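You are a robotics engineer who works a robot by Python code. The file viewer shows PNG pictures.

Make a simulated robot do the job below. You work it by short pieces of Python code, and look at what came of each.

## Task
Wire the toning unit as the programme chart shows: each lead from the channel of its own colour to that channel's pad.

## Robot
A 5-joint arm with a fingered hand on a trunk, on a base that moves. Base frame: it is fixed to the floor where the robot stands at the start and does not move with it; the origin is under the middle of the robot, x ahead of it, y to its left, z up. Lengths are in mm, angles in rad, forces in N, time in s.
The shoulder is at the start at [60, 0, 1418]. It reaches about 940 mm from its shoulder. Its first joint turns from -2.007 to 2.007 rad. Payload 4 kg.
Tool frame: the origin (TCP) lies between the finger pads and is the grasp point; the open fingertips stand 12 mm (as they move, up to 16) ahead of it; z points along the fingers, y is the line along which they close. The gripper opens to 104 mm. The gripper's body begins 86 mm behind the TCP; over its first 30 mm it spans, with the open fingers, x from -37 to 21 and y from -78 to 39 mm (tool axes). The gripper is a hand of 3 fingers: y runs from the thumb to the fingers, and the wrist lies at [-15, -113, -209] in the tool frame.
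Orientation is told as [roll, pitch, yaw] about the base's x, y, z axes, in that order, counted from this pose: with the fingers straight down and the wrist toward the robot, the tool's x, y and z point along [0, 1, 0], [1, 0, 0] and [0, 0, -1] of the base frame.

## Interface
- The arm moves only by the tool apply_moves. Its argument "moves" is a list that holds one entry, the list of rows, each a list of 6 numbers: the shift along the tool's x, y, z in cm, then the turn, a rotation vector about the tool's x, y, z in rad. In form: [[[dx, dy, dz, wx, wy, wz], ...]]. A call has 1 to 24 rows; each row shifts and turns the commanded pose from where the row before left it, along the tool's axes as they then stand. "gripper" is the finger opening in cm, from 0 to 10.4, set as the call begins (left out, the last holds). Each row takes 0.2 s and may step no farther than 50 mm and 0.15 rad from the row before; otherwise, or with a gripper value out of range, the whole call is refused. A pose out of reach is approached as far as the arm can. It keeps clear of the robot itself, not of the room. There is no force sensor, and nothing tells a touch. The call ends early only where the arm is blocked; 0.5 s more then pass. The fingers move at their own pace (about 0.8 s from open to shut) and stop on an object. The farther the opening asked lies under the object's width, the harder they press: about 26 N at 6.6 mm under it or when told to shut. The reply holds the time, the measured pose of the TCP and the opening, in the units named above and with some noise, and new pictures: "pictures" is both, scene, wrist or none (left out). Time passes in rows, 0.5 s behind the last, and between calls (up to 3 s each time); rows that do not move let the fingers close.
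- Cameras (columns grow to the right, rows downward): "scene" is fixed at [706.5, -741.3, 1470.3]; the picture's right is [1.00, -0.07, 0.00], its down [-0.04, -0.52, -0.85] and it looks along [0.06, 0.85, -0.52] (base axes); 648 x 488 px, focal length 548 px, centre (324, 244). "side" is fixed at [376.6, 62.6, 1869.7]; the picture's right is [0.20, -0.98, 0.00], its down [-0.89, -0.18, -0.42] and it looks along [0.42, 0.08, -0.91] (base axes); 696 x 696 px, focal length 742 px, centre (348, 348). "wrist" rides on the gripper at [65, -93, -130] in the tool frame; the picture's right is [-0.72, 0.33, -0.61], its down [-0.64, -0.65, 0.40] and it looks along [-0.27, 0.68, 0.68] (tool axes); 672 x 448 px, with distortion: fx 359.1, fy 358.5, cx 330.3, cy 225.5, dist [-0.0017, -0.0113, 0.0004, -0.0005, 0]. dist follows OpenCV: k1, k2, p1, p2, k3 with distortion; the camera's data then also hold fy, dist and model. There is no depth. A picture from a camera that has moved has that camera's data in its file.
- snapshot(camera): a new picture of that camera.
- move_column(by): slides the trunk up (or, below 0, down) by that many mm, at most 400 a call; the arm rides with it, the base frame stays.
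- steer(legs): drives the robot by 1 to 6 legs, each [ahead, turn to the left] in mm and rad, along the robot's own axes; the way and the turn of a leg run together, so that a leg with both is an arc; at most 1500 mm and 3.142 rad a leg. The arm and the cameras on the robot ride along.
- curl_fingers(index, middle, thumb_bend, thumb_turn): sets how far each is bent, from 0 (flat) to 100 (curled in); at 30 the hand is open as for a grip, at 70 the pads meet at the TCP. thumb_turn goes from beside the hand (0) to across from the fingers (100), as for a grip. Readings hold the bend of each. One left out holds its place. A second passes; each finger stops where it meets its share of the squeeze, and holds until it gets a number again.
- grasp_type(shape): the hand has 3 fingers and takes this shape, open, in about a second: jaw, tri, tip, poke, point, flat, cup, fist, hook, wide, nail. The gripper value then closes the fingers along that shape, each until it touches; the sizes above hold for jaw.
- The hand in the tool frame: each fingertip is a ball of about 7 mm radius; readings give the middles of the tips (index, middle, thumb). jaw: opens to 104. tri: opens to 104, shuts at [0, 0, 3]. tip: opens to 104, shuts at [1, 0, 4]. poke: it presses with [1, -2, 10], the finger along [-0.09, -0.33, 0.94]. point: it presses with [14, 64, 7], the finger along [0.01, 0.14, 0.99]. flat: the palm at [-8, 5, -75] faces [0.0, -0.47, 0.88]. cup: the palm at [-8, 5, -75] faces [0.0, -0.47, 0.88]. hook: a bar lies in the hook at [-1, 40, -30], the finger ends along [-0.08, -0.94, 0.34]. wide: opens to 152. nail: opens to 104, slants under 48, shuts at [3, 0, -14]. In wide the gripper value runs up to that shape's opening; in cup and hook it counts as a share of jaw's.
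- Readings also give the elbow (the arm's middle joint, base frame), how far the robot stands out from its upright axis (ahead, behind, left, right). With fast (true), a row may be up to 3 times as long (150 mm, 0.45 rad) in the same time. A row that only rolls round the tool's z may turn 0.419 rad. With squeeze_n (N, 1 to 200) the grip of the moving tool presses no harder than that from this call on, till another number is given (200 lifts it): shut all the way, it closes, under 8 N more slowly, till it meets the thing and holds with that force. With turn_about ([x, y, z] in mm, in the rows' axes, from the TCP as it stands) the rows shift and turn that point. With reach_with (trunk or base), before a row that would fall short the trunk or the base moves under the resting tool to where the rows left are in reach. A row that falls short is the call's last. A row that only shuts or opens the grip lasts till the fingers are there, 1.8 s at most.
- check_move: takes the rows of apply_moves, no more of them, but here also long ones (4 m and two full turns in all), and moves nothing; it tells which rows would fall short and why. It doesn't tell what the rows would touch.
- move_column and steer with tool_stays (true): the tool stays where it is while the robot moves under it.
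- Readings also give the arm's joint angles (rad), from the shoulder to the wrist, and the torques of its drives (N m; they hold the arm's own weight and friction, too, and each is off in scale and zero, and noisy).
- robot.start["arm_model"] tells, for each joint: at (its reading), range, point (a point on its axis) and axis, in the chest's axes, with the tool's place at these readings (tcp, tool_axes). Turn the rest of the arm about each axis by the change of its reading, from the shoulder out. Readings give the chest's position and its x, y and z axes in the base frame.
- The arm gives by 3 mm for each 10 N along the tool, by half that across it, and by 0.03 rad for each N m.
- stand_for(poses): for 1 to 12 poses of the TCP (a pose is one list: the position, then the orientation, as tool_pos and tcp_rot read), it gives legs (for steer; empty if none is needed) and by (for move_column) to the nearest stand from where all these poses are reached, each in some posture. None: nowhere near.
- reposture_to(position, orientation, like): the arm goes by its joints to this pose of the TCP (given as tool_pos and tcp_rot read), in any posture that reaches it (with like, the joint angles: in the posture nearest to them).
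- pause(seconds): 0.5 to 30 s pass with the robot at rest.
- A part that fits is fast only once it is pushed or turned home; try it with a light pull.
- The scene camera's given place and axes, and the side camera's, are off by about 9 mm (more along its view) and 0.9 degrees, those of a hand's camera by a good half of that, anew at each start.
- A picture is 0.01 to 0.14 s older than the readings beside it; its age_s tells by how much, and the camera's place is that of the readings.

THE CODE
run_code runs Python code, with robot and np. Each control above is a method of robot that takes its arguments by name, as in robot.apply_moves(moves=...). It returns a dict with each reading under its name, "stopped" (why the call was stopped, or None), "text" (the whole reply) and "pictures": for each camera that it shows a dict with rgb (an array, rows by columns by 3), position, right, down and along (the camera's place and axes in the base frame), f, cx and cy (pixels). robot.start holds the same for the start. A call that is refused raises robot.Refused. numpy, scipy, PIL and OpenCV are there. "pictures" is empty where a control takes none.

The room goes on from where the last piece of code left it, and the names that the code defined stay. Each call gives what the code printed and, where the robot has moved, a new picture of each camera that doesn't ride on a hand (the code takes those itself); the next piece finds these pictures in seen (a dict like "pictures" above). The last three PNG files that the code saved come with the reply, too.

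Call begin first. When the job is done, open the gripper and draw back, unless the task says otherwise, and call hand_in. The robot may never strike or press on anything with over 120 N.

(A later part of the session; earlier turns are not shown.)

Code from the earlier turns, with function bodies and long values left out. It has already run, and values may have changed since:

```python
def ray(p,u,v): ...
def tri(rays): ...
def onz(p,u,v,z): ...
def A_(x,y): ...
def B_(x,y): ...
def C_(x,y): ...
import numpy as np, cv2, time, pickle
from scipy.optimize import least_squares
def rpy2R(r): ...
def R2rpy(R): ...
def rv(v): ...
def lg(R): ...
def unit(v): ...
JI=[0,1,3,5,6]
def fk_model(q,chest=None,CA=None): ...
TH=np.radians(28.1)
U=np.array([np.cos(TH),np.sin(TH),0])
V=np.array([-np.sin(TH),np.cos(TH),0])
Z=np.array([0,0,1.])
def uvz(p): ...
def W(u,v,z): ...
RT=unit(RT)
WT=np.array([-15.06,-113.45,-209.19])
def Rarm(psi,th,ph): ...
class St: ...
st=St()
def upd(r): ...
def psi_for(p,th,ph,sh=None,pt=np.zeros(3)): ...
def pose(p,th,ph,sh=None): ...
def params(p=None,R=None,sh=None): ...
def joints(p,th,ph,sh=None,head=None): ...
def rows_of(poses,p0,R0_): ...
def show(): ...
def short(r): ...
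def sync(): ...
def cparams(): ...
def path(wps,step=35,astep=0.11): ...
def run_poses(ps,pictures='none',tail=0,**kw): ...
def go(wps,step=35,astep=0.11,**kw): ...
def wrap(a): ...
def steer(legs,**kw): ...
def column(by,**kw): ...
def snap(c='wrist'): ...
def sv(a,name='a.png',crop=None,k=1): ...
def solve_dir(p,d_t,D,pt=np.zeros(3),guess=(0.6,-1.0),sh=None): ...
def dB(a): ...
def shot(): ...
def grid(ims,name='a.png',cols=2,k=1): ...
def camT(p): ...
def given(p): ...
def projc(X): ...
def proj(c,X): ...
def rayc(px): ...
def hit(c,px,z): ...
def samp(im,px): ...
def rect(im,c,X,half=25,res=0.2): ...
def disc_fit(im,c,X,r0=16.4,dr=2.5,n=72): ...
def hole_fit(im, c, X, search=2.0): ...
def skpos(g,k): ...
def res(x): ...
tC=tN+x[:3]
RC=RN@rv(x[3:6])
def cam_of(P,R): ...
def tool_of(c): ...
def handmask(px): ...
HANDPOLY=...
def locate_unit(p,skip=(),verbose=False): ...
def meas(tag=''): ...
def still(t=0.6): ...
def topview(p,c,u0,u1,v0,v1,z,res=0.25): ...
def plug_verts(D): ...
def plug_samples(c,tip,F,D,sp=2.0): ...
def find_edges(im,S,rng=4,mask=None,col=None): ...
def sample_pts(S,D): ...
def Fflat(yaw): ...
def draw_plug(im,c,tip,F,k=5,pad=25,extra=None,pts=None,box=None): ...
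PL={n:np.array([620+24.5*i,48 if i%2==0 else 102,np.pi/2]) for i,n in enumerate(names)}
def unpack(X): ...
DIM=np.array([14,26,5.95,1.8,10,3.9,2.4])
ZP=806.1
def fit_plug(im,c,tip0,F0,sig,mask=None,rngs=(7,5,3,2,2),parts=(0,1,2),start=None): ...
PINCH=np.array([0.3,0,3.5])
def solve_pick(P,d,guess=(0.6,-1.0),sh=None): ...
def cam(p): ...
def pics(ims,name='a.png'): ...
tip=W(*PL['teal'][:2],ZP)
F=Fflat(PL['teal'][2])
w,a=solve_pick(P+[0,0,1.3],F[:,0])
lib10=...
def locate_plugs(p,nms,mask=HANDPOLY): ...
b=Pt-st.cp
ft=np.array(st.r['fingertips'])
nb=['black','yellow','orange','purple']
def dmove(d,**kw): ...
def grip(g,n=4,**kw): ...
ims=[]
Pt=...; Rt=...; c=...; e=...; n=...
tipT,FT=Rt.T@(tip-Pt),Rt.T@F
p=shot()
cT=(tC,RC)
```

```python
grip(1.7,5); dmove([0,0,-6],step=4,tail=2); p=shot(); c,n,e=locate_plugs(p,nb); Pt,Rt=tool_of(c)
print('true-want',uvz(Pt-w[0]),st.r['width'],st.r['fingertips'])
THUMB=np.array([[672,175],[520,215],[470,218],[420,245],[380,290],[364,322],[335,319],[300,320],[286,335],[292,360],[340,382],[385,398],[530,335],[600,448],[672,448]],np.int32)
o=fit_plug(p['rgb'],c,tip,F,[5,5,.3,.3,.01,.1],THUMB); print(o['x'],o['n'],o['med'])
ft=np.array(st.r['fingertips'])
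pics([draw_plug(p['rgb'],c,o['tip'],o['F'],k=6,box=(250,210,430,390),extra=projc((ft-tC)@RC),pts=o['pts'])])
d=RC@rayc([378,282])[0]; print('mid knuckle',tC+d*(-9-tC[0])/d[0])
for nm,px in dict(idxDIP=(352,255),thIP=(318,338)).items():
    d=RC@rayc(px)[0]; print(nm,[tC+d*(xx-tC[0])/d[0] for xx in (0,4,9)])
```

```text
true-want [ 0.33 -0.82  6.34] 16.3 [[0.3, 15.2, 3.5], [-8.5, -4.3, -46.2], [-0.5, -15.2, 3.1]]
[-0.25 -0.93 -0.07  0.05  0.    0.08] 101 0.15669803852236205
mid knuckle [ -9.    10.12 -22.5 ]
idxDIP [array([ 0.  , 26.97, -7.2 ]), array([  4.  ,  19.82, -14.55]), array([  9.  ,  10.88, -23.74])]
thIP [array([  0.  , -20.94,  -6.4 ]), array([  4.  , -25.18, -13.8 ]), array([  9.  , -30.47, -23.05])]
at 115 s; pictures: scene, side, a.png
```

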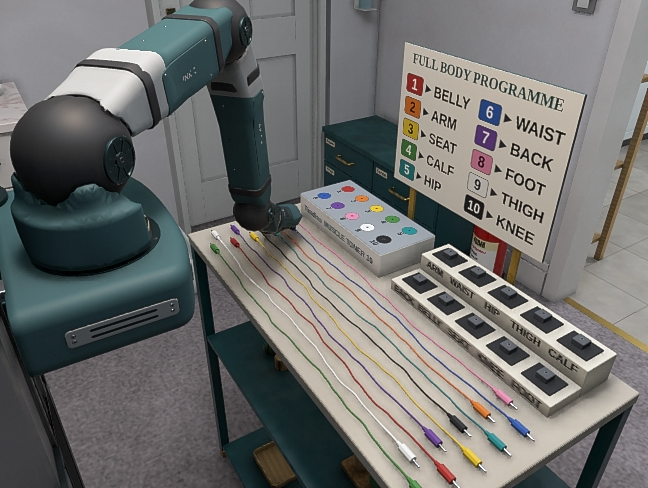

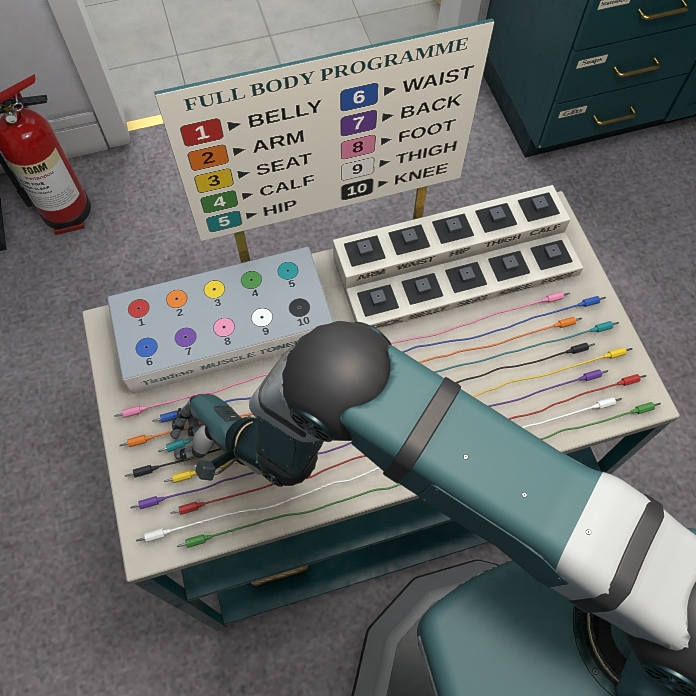

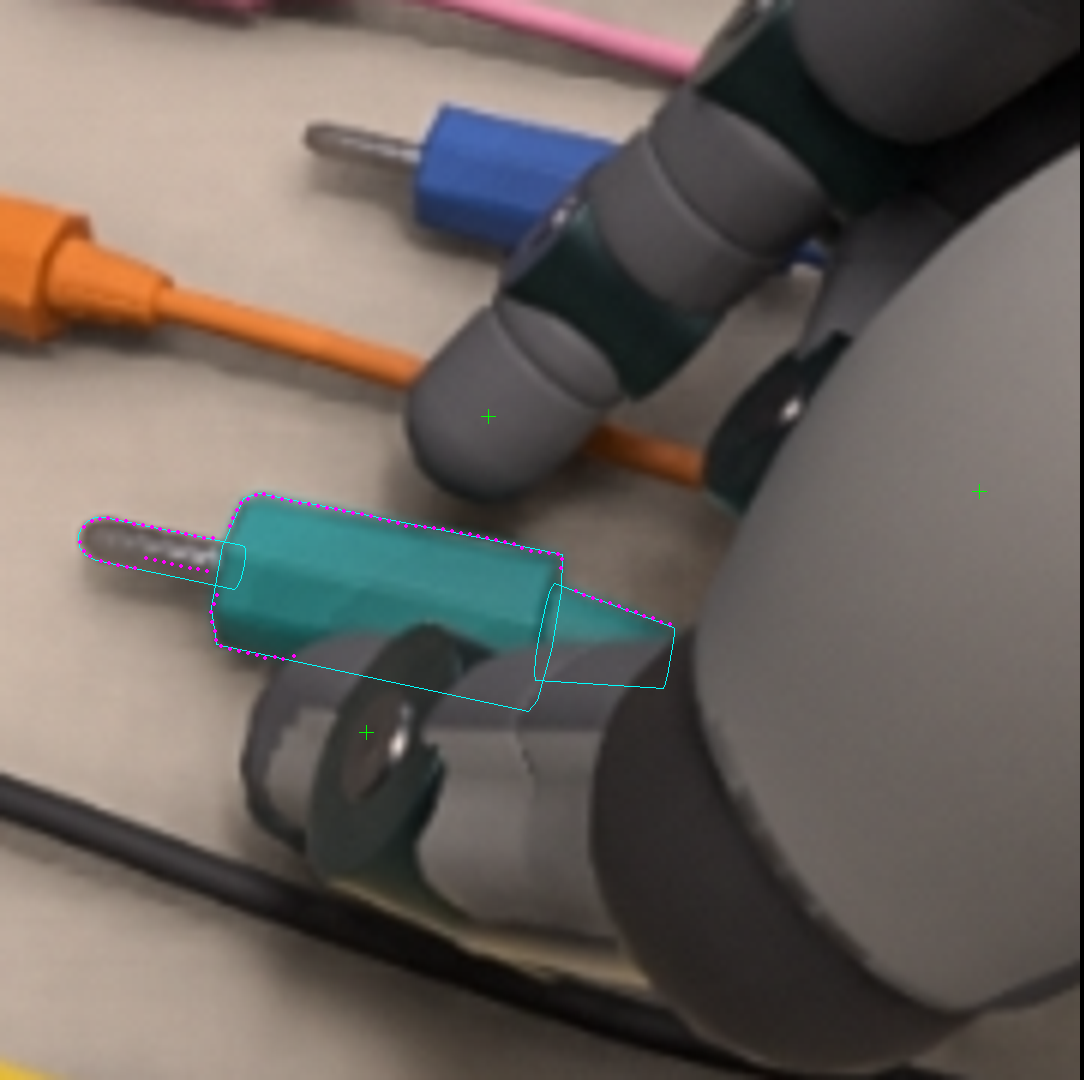

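```python
tip,F=o['tip'],o['F']; P=tip-29*F[:,0]
w2,a=solve_pick(P+[0,0,1.3],F[:,0],guess=w[1:]); print(a,np.degrees(w2[1:]))
b=Pt-st.cp
w=(P+[0,0,1.3]-Rt@PINCH,w[1],w[2])
go([(w[0]-b+[0,0,6],w[1],w[2])],tail=2)
for dz in (2.5,1,1,1,1,1):
    dmove([0,0,-dz],tail=2); p=shot(); c,n,e=locate_plugs(p,nb); Pt,Rt=tool_of(c)
    print('true-want',uvz(Pt-w[0]),'true-cmd',uvz(Pt-st.cp),np.array(st.r['joint torques'])[JI])
    if st.r['joint torques'][5]>-0.35: break
ft=np.array(st.r['fingertips']); print(ft)
pics([draw_plug(p['rgb'],c,tip,F,k=6,box=(250,210,430,390),extra=projc((ft-tC)@RC))])
```

```text
34.58643237703336 [41.18 48.76]
true-want [-0.7   0.71  3.48] true-cmd [ 2.31  0.65 -2.96] [ -0.57 -18.76  -3.22  -0.84  -0.02]
true-want [-0.18  0.1   3.48] true-cmd [ 2.83  0.03 -1.97] [ -0.86 -18.31  -3.16  -0.8   -0.03]
true-want [-0.26  0.51  2.4 ] true-cmd [ 2.75  0.44 -2.05] [ -0.56 -18.24  -3.1   -0.78  -0.01]
true-want [-0.1  -0.29  1.95] true-cmd [ 2.91 -0.36 -1.49] [ -0.53 -17.98  -2.85  -0.63  -0.11]
true-want [-0.34 -0.33  2.61] true-cmd [ 2.67 -0.4   0.17] [ -1.36 -16.85  -2.29  -0.11  -0.2 ]
[[  0.6  15.6   4.4]
 [ -8.5  -4.3 -46.2]
 [  0.2 -15.9   4.3]]
at 120 s; pictures: scene, side, a.png
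```

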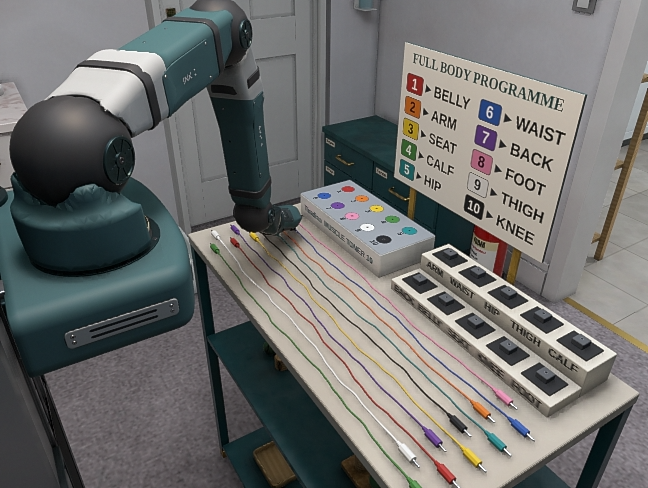

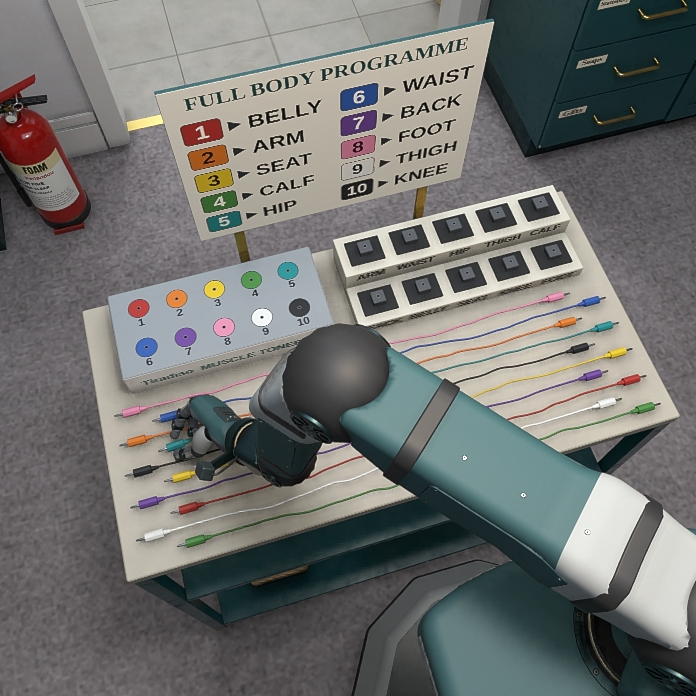

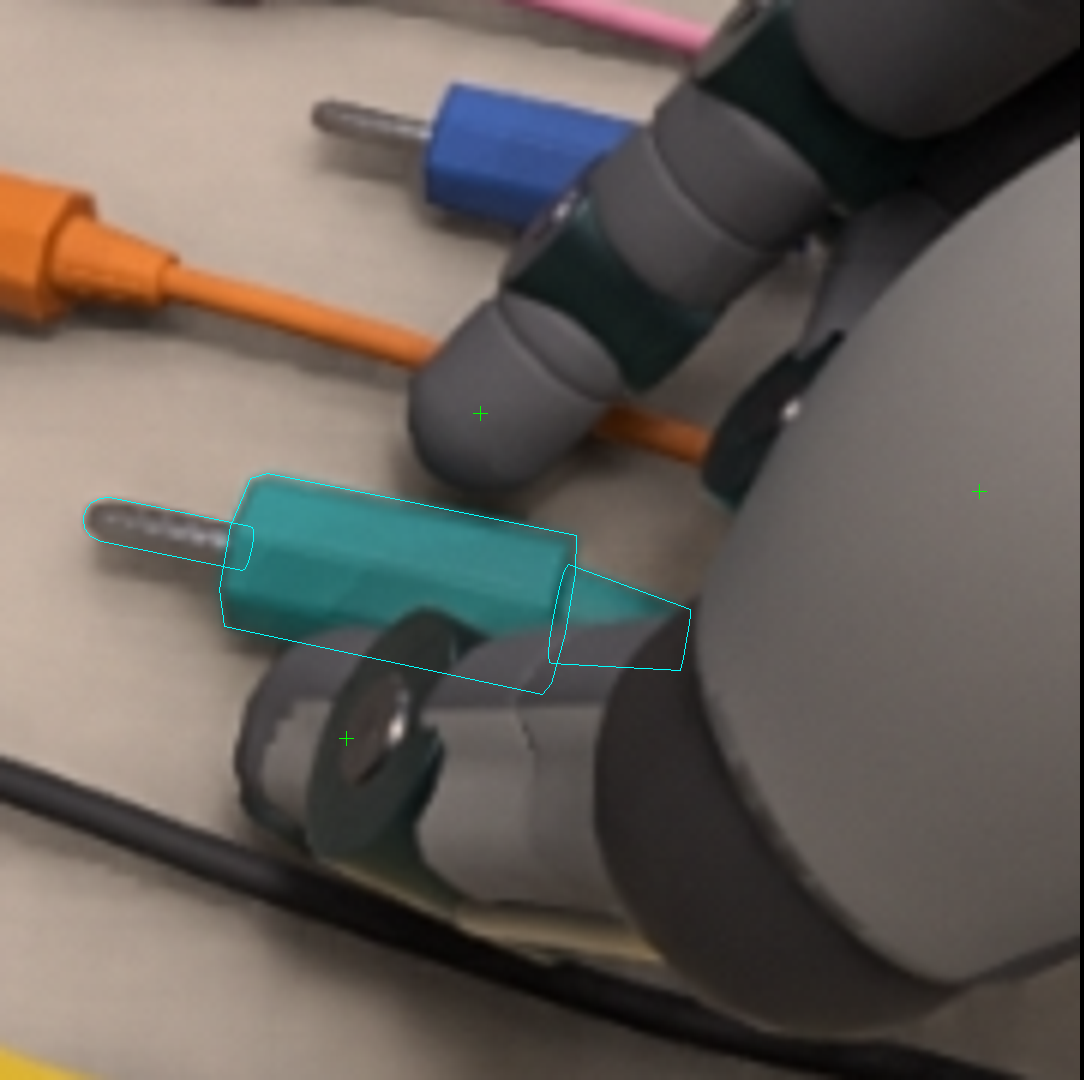

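```python
def solve_pick(P,d,guess=(0.6,1.0),sh=None,gam=3.0,skew=0.0):
    def f(x):
        R=Rarm(psi_for(P,x[0],x[1],sh,PINCH),*x); return [R[2,1]+np.sin(np.radians(gam)),R[:,1]@d-np.sin(np.radians(skew))]
    x=least_squares(f,guess).x; R=Rarm(psi_for(P,x[0],x[1],sh,PINCH),*x); dt=R.T@d
    return (P-R@PINCH,x[0],x[1]),np.degrees(np.arctan2(dt[2],dt[0]))
dmove([0,0,5],tail=1)
w,a=solve_pick(P+[0,0,2.6],F[:,0],guess=w[1:],gam=3,skew=-2); print(a,np.degrees(w[1:]))
b=W(2.75,0.2,-2.0)
go([(w[0]-b+[0,0,4],w[1],w[2])],tail=2)
for dz in (3,1,1,1):
    dmove([0,0,-dz],tail=2); p=shot(); c,n,e=locate_plugs(p,nb); Pt,Rt=tool_of(c)
    print('true-want',uvz(Pt-w[0]),'true-cmd',uvz(Pt-st.cp),np.array(st.r['joint torques'])[JI])
    if st.r['joint torques'][5]>-0.45: break
ims=[draw_plug(p['rgb'],c,tip,F,k=4,box=(255,245,385,385))]
grip(0,8,squeeze_n=4); p=shot(); c,n,e=locate_plugs(p,nb); Pt,Rt=tool_of(c)
print('true-want',uvz(Pt-w[0]),st.r['width'],st.r['fingertips'],np.array(st.r['joint torques'])[JI])
ims.append(draw_plug(p['rgb'],c,tip,F,k=4,box=(255,245,385,385)))
tipT,FT=Rt.T@(tip-Pt),Rt.T@F
dmove([0,0,10],step=4,tail=2); p=shot(); print(st.r['width'],st.r['fingertips'])
ims.append(draw_plug(p['rgb'],cT,tipT,FT,k=4,box=(255,245,385,385)))
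pics(ims)
```

```text
35.092417990030974 [43.31 51.68]
true-want [0.7  0.03 1.83] true-cmd [ 3.45  0.23 -1.17] [ -0.47 -18.33  -3.09  -0.82  -0.01]
true-want [0.9  0.07 1.23] true-cmd [ 3.65  0.27 -0.77] [ -0.41 -17.62  -2.98  -0.45  -0.13]
true-want [1.61 0.32 1.09] true-cmd [4.36 0.52 0.09] [ -0.68 -15.39  -1.17   0.33  -0.21]
true-want [ 1.68 -0.5   1.03] 5.2 [[0.5, 10.5, 5.6], [-8.0, -3.8, -55.6], [0.2, -12.7, 3.7]] [ -1.53 -16.03  -1.91   0.14  -0.2 ]
6.5 [[1.4, 10.9, 4.1], [-7.4, -3.5, -54.3], [0.2, -12.7, 3.7]]
at 127 s; pictures: scene, side, a.png
```

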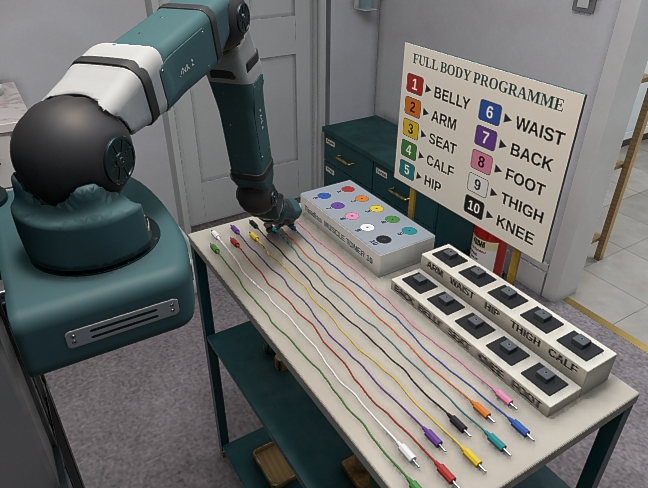

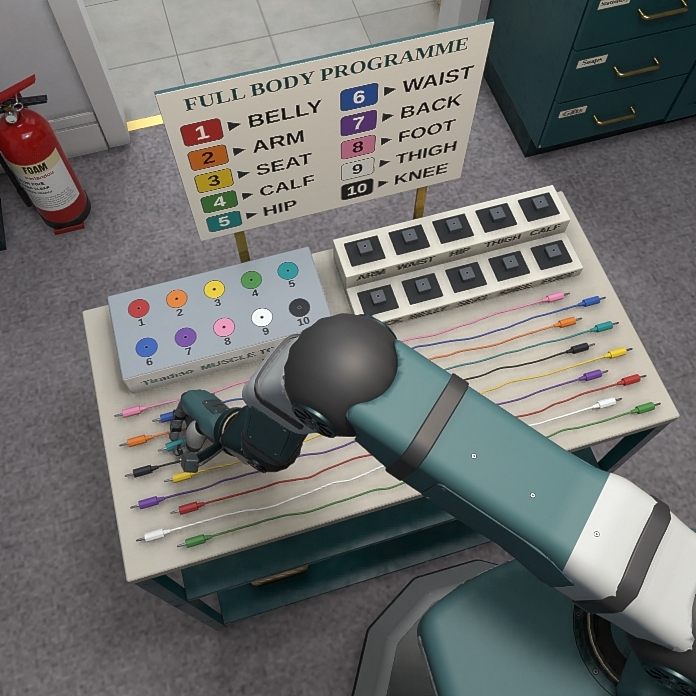

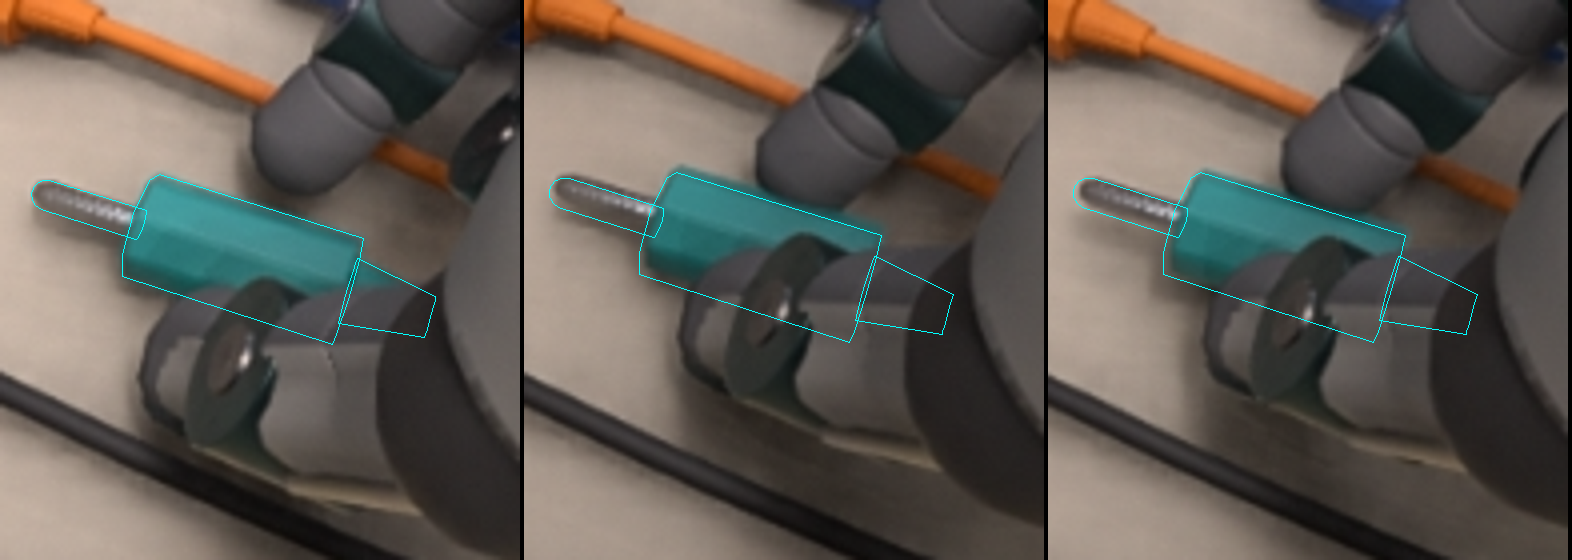

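```python
dmove([0,0,-4],step=4,tail=1)
THC=np.array([[672,175],[520,215],[470,218],[420,245],[380,290],[364,308],[340,306],[330,302],[318,303],[303,307],[294,318],[291,335],[300,352],[340,372],[385,398],[530,335],[600,448],[672,448]],np.int32)
def held(p,t0,F0,sig=(3,2,3,.3,.15,.1),mask=None,**kw):
    return fit_plug(p['rgb'],cT,t0,F0,sig,THC if mask is None else mask,**kw)
def desc(o):
    d=o['F'][:,0]; ctr=o['tip']-29*d
    return 'tip %s ctr %s a %.1f dy %.1f n %d med %.2f'%(o['tip'],ctr,np.degrees(np.arctan2(d[2],d[0])),np.degrees(np.arcsin(d[1])),o['n'],o['med'])
ims=[]
for sq in (4,7,10,14):
    grip(0,6,squeeze_n=sq); p=shot(); o=held(p,tipT,FT); print(sq,st.r['width'],st.r['fingertips'],desc(o),o['x'][3])
    ims.append(draw_plug(p['rgb'],cT,o['tip'],o['F'],k=5,box=(255,255,375,355),pts=o['pts']))
grid(ims)
```

```text
4 8.6 [[1.3, 11.0, 3.9], [-7.4, -3.5, -54.3], [0.2, -12.7, 3.7]] tip [21.66 -0.62 24.13] ctr [-2.32  0.61  7.87] a 34.1 dy -2.4 n 89 med 0.23 0.09117113356050917
7 8.6 [[1.3, 11.0, 3.9], [-7.4, -3.5, -54.3], [0.2, -12.7, 3.7]] tip [21.68 -0.71 23.96] ctr [-2.24  0.46  7.61] a 34.4 dy -2.3 n 89 med 0.23 0.09586053976706986
10 6.8 [[1.0, 9.8, 4.7], [-9.1, -2.6, -55.8], [0.2, -12.7, 3.7]] tip [22.42 -1.47 21.58] ctr [-1.17 -3.09  4.79] a 35.4 dy 3.2 n 87 med 0.70 -0.3033957268193036
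14 4.6 [[0.6, 7.7, 4.2], [-9.4, -3.0, -53.4], [1.5, -8.2, 2.1]] tip [20.22 -1.98 25.63] ctr [-2.91 -0.42  8.2 ] a 37.0 dy -3.1 n 79 med 0.41 -0.008361945016287804
at 132 s; pictures: scene, side, a.png
```

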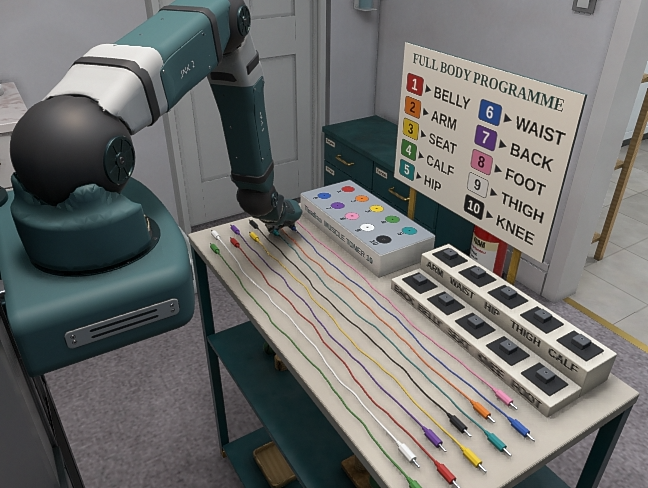

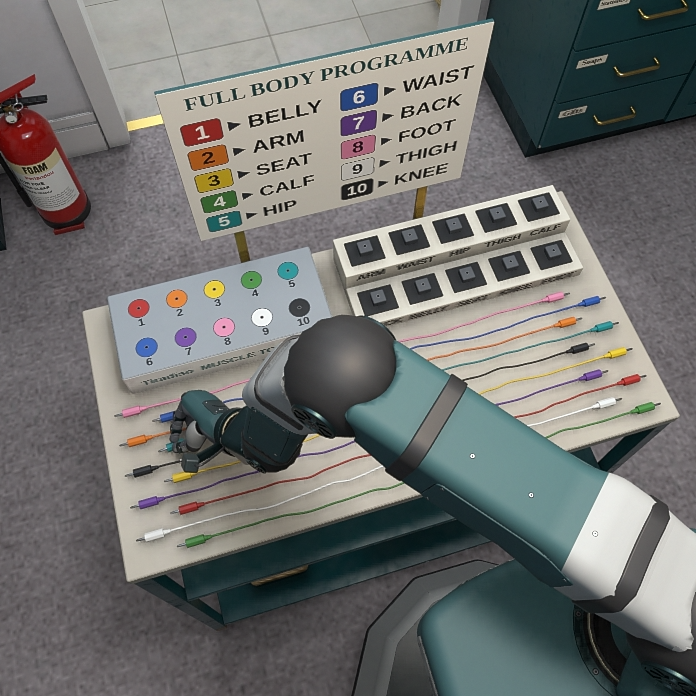

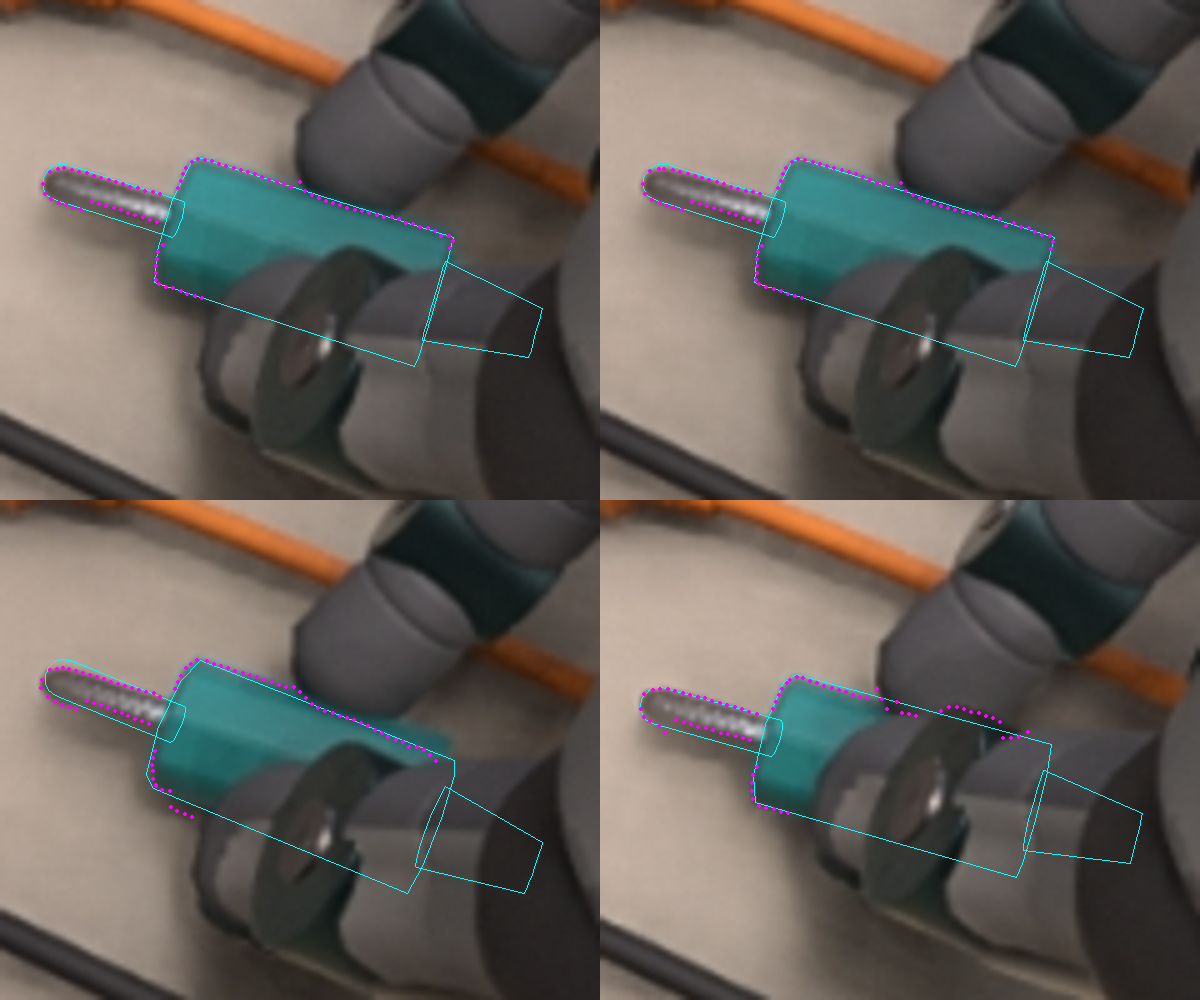

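```python
dmove([0,0,-2],tail=1); grip(1.7,6,squeeze_n=5); dmove([0,0,3],tail=2)
p=shot(); c,n,e=locate_plugs(p,nb); Pt,Rt=tool_of(c); print(uvz(Pt-w[0]))
o=fit_plug(p['rgb'],c,tip,F,[5,5,.3,.3,.01,.1],THUMB); print(o['x'],o['n'],o['med']); tip,F=o['tip'],o['F']
ims=[draw_plug(p['rgb'],c,tip,F,k=4,box=(250,210,430,400),pts=o['pts'])]
dmove([0,0,25]); upd(robot.grasp_type(shape='nail')); grip(2.2,6); p=shot(); ft=np.array(st.r['fingertips']); print(ft)
ims.append(draw_plug(p['rgb'],cam(p),tip,F,k=4,box=(250,210,430,400),extra=projc((ft-tC)@RC)))
pics(ims)
```

```text
[-0.05 -1.    4.94]
[-0.02 -0.32  0.02  0.05  0.    0.02] 108 0.20105551422996198
[[  1.8  18.4 -13.9]
 [ -9.   -3.9 -46.4]
 [  1.8 -18.8 -15. ]]
at 140 s; pictures: scene, side, a.png
```

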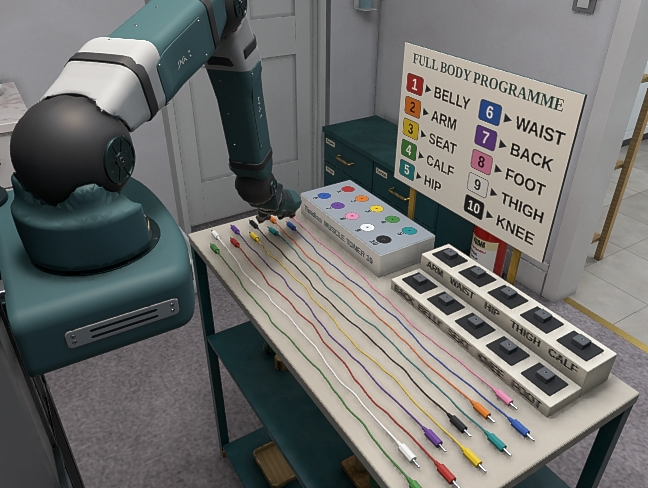

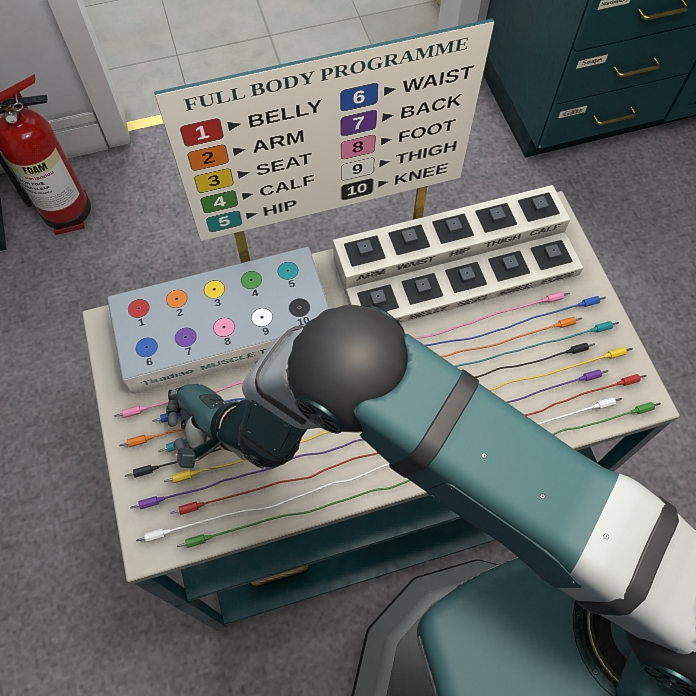

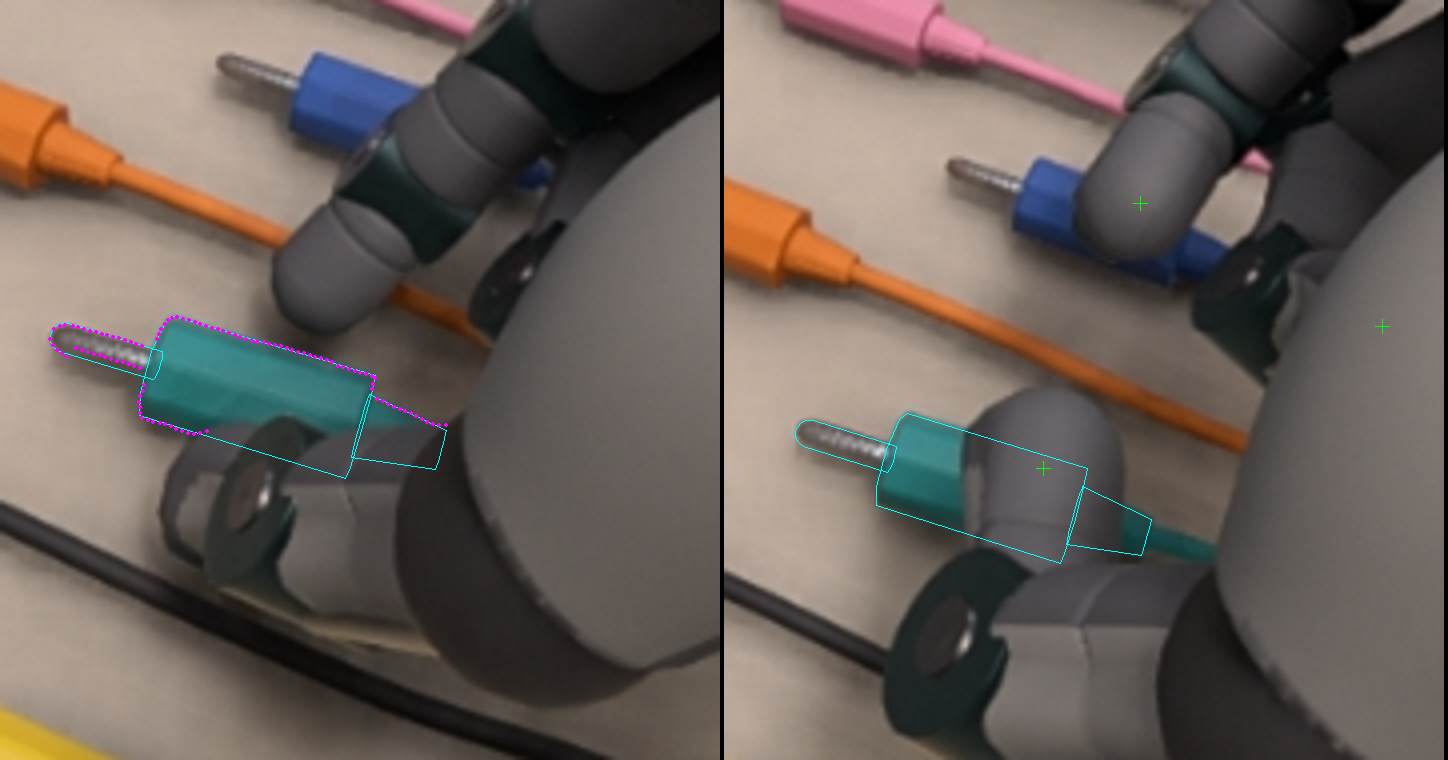

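```python
PL['teal']=np.r_[uvz(tip)[:2],np.arctan2(F[:,0]@V,F[:,0]@U)]
upd(robot.grasp_type(shape='tip')); grip(1.6,6,squeeze_n=8)
_,th,ph,_=cparams(); go([(W(780,-20,930),th,ph)])
def ndown(a,g): a,g=np.radians([a,g]); return np.array([-np.sin(a)*np.cos(g),np.sin(g),np.cos(a)*np.cos(g)])
TI=np.array([0.5,15,4.0]);TT=np.array([0,-15.3,3.3])
probe=[]
def do_probe(a,g):
    n=ndown(a,g); tp=TI if g>0 else TT
    w=solve_dir(W(944,-125,860.84+9),n,-Z,pt=tp,guess=(0.7,0.7*np.sign(a)))
    go([(w[0]+[0,0,20],w[1],w[2]),(w[0]+[0,0,8],w[1],w[2])]); still(0.6)
    p=shot(); c,k,e=locate_unit(p); Pt,Rt=tool_of(c); h=(Pt+Rt@tp)[2]-860.84
    dmove([0,0,11.5-h],tail=2); t0=st.r['joint torques'][5]; L=[]
    for i in range(14):
        dmove([0,0,-0.6],tail=1); p=shot(); c,k,e=locate_unit(p); Pt,Rt=tool_of(c); h=(Pt+Rt@tp)[2]-860.84; dt=st.r['joint torques'][5]-t0
        L.append((round(h,1),round(dt,2)))
        if dt>0.5: break
    print(a,g,k,np.array(L).tolist()); probe.append((a,g,L)); dmove([0,0,20])
for a,g in [(40,12),(40,-12),(20,-12),(20,12),(0,12),(0,-12)]: do_probe(a,g)
print(st.r['fingertips'])
```

```text
40 12 6 [[9.8, -0.04], [9.1, -0.1], [8.0, 0.28], [8.1, 0.32], [7.4, 0.42], [7.8, 0.83]]
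40 -12 6 [[11.8, 0.0], [10.7, 0.0], [9.7, 0.16], [8.9, 0.14], [9.0, 0.49], [9.1, 0.69]]
20 -12 5 [[11.6, 0.03], [11.0, 0.02], [9.9, -0.04], [9.5, 0.3], [9.4, 0.34], [8.7, 0.03], [9.1, 0.61]]
20 12 6 [[10.0, 0.07], [10.3, 0.09], [10.2, 0.16], [8.9, 0.08], [8.8, 0.2], [7.5, 0.08], [7.2, 0.3], [7.3, 0.3], [7.6, 0.52]]
0 12 6 [[12.2, 0.01], [12.2, 0.03], [11.1, -0.06], [9.8, 0.03], [9.2, 0.12], [8.6, -0.01], [8.6, 0.04], [8.6, 0.02], [8.0, 0.39], [7.5, 0.36], [7.2, 0.32], [7.7, 0.37], [7.4, 0.42], [7.5, 0.43]]
0 -12 6 [[11.4, 0.17], [11.5, 0.11], [10.0, 0.16], [9.8, 0.16], [9.2, 0.3], [8.8, 0.46], [8.6, 0.45], [8.3, 0.77]]
[[-0.6, 15.4, 3.9], [-9.5, -4.2, -47.1], [-0.8, -17.0, 3.3]]
at 197 s; pictures: scene, side
```

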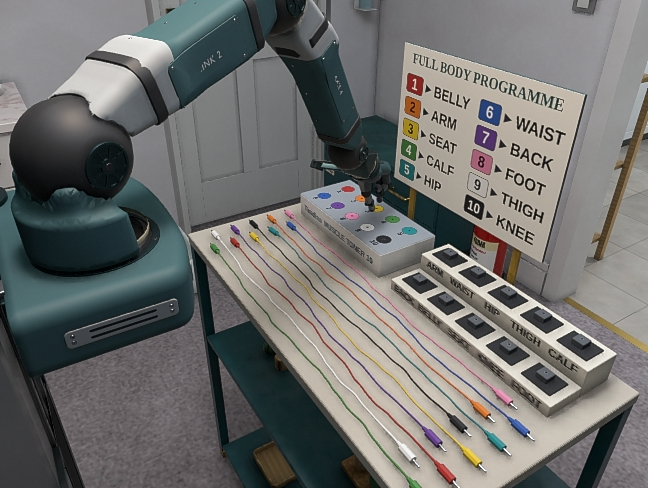

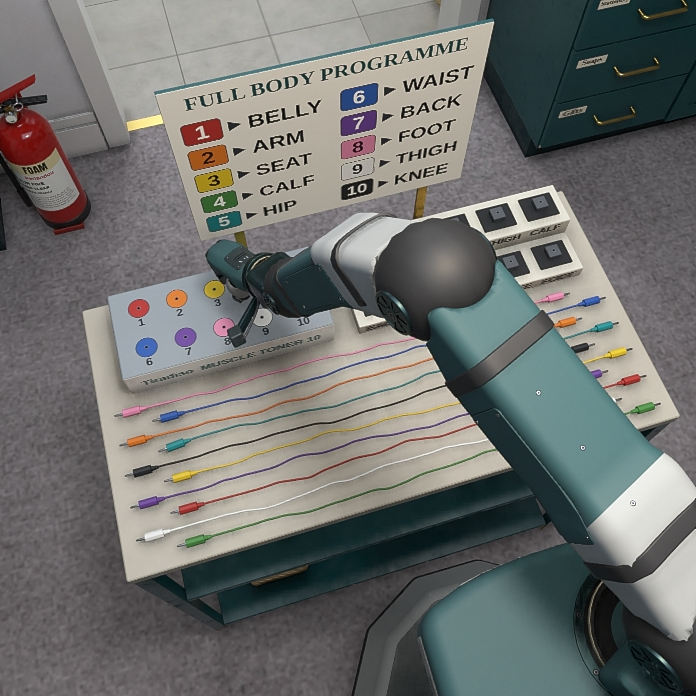

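```python
lib11 = r'''
from scipy.optimize import brentq
PINCH=np.array([0.3,0,3.6])
def solve_pick(P,d,guess=(0.6,1.0),sh=None,gam=1.3,skew=0.0):
    def f(x):
        R=Rarm(psi_for(P,x[0],x[1],sh,PINCH),*x); return [R[2,1]+np.sin(np.radians(gam)),R[:,1]@d-np.sin(np.radians(skew))]
    x=least_squares(f,guess).x; R=Rarm(psi_for(P,x[0],x[1],sh,PINCH),*x); dt=R.T@d
    return (P-R@PINCH,x[0],x[1]),np.degrees(np.arctan2(dt[2],dt[0]))
def pickR(d,a,gam=1.3):
    a=np.radians(a); x=d*np.cos(a)+Z*np.sin(a); z=d*np.sin(a)-Z*np.cos(a); R=np.array([x,np.cross(z,x),z]).T
    Ra=rv(d*np.radians(gam))@R
    return Ra if Ra[2,1]<=0 else rv(-d*np.radians(gam))@R
def stand_line(P,d,a,rev=False):
    R=pickR(d,a); w=P+R@(WT-PINCH); r=R@RT; h=unit([r[0],r[1],0])
    return w,(-h if rev else h)
def goto_base(u,v,hd=0.0,back=170):
    hd=np.radians(hd); tgt=W(u,v,0); h=rv([0,0,hd])@U; pre=tgt-back*h
    steer([[-back,0]])
    d=pre-st.chest*[1,1,0]; L=np.linalg.norm(d); legs=[]; cur=st.head
    if L>8:
        a=np.arctan2(d[1],d[0]); t=wrap(a-cur)
        if abs(t)>np.pi/2+0.02: t=wrap(t+np.pi); L=-L
        steer([[0,t],[L,0]])
    d=tgt-st.chest*[1,1,0]; steer([[0,wrap(np.arctan2(d[1],d[0])-st.head)]]) if abs(wrap(np.arctan2(d[1],d[0])-hd-TH))<0.06 else steer([[0,wrap(hd+TH-st.head)]])
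    hh=np.array([np.cos(st.head),np.sin(st.head),0]); steer([[(tgt-st.chest)@hh,0]])
def park(z=1000,rad=520,az=None):
    psi,th,ph,_=cparams()
    if st.cp[2]<z-20 and uvz(st.cp)[0]<960: go([(st.cp*[1,1,0]+[0,0,min(z,max(st.cp[2],930))],th,ph)])
    az=st.head if az is None else az
    return go([(st.sh*[1,1,0]+[rad*np.cos(az),rad*np.sin(az),z],0.65,0.0)])
'''
exec(lib11); open('lib11.py','w').write(lib11)
tip=W(*PL['teal'][:2],ZP); F=Fflat(PL['teal'][2]); P=tip-29*F[:,0]
wr,h=stand_line(P,F[:,0],46); wu=uvz(wr);hu=uvz(h); vv=wu[1]-(wu[0]-338)*hu[1]/hu[0]; print(np.degrees(PL['teal'][2]),wu,hu,vv)
park(); goto_base(278,vv); show()
w,a=solve_pick(P,F[:,0]); print(a,joints(*w))
```

```text
95.04364667669938 [ 672.61 -153.72  945.41] [0.65 0.76 0.  ] -543.1376096295592
base [ 106.58 -400.17 1247.1 ] head -1.2 []
base [ 109.9  -543.42 1248.3 ] head -89.0 []
base [ 109.85 -543.51 1248.2 ] head -0.7 []
base [ 280.79 -545.45 1247.7 ] head -0.6 []
uvz [ 868.24 -551.79  999.1 ] az/th/ph deg [-2.25 37.19 -0.06] off -0.0001 w 14.9 q [ 0.03  0.62  2.25 -0.65 -0.  ] sh [ 340.78 -546.06 1247.66] head -0.6 err [3.87 2.35 0.6 ] [-0.3   0.25  0.21]
46.689868830725004 {'q1': np.float64(-0.8767586722805163), 'up': np.float64(-0.023738936752902506), 'el': np.float64(1.0924991496514775), 'wr': np.float64(-0.4727370617067186), 'ph': np.float64(1.0738271354332392), 'D': np.float64(596.1353556979185), 'rho': np.float64(512.6594593068445)}
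at 213 s; pictures: scene, side
```

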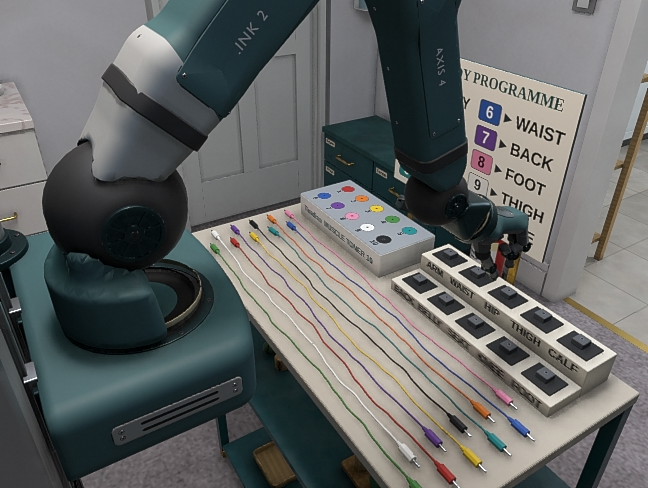

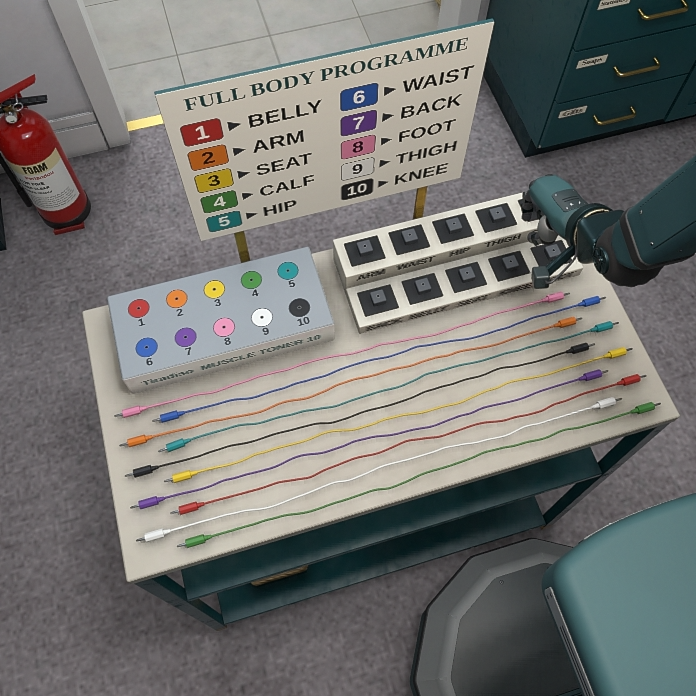

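```python
pp=[]
for (u,v,z,th,ph) in [(900,-690,970,70,-40),(900,-600,960,45,-55),(900,-520,960,70,-35),(900,-420,960,45,-55),(900,-340,970,70,-40),(800,-640,900,80,-20),(690,-660,900,80,-20)]:
    w=(W(u,v,z),np.radians(th),np.radians(ph)); j=joints(*w)
    if j is None or j['D']>690: print('skip'); continue
    if z<950: go([(W(u+20,v,970),w[1],w[2])])
    go([w]); still(0.9); pp.append(shot())
grid(pp[:4]); grid(pp[4:],'b.png')
```

```text
at 234 s; pictures: scene, side, a.png, b.png
```

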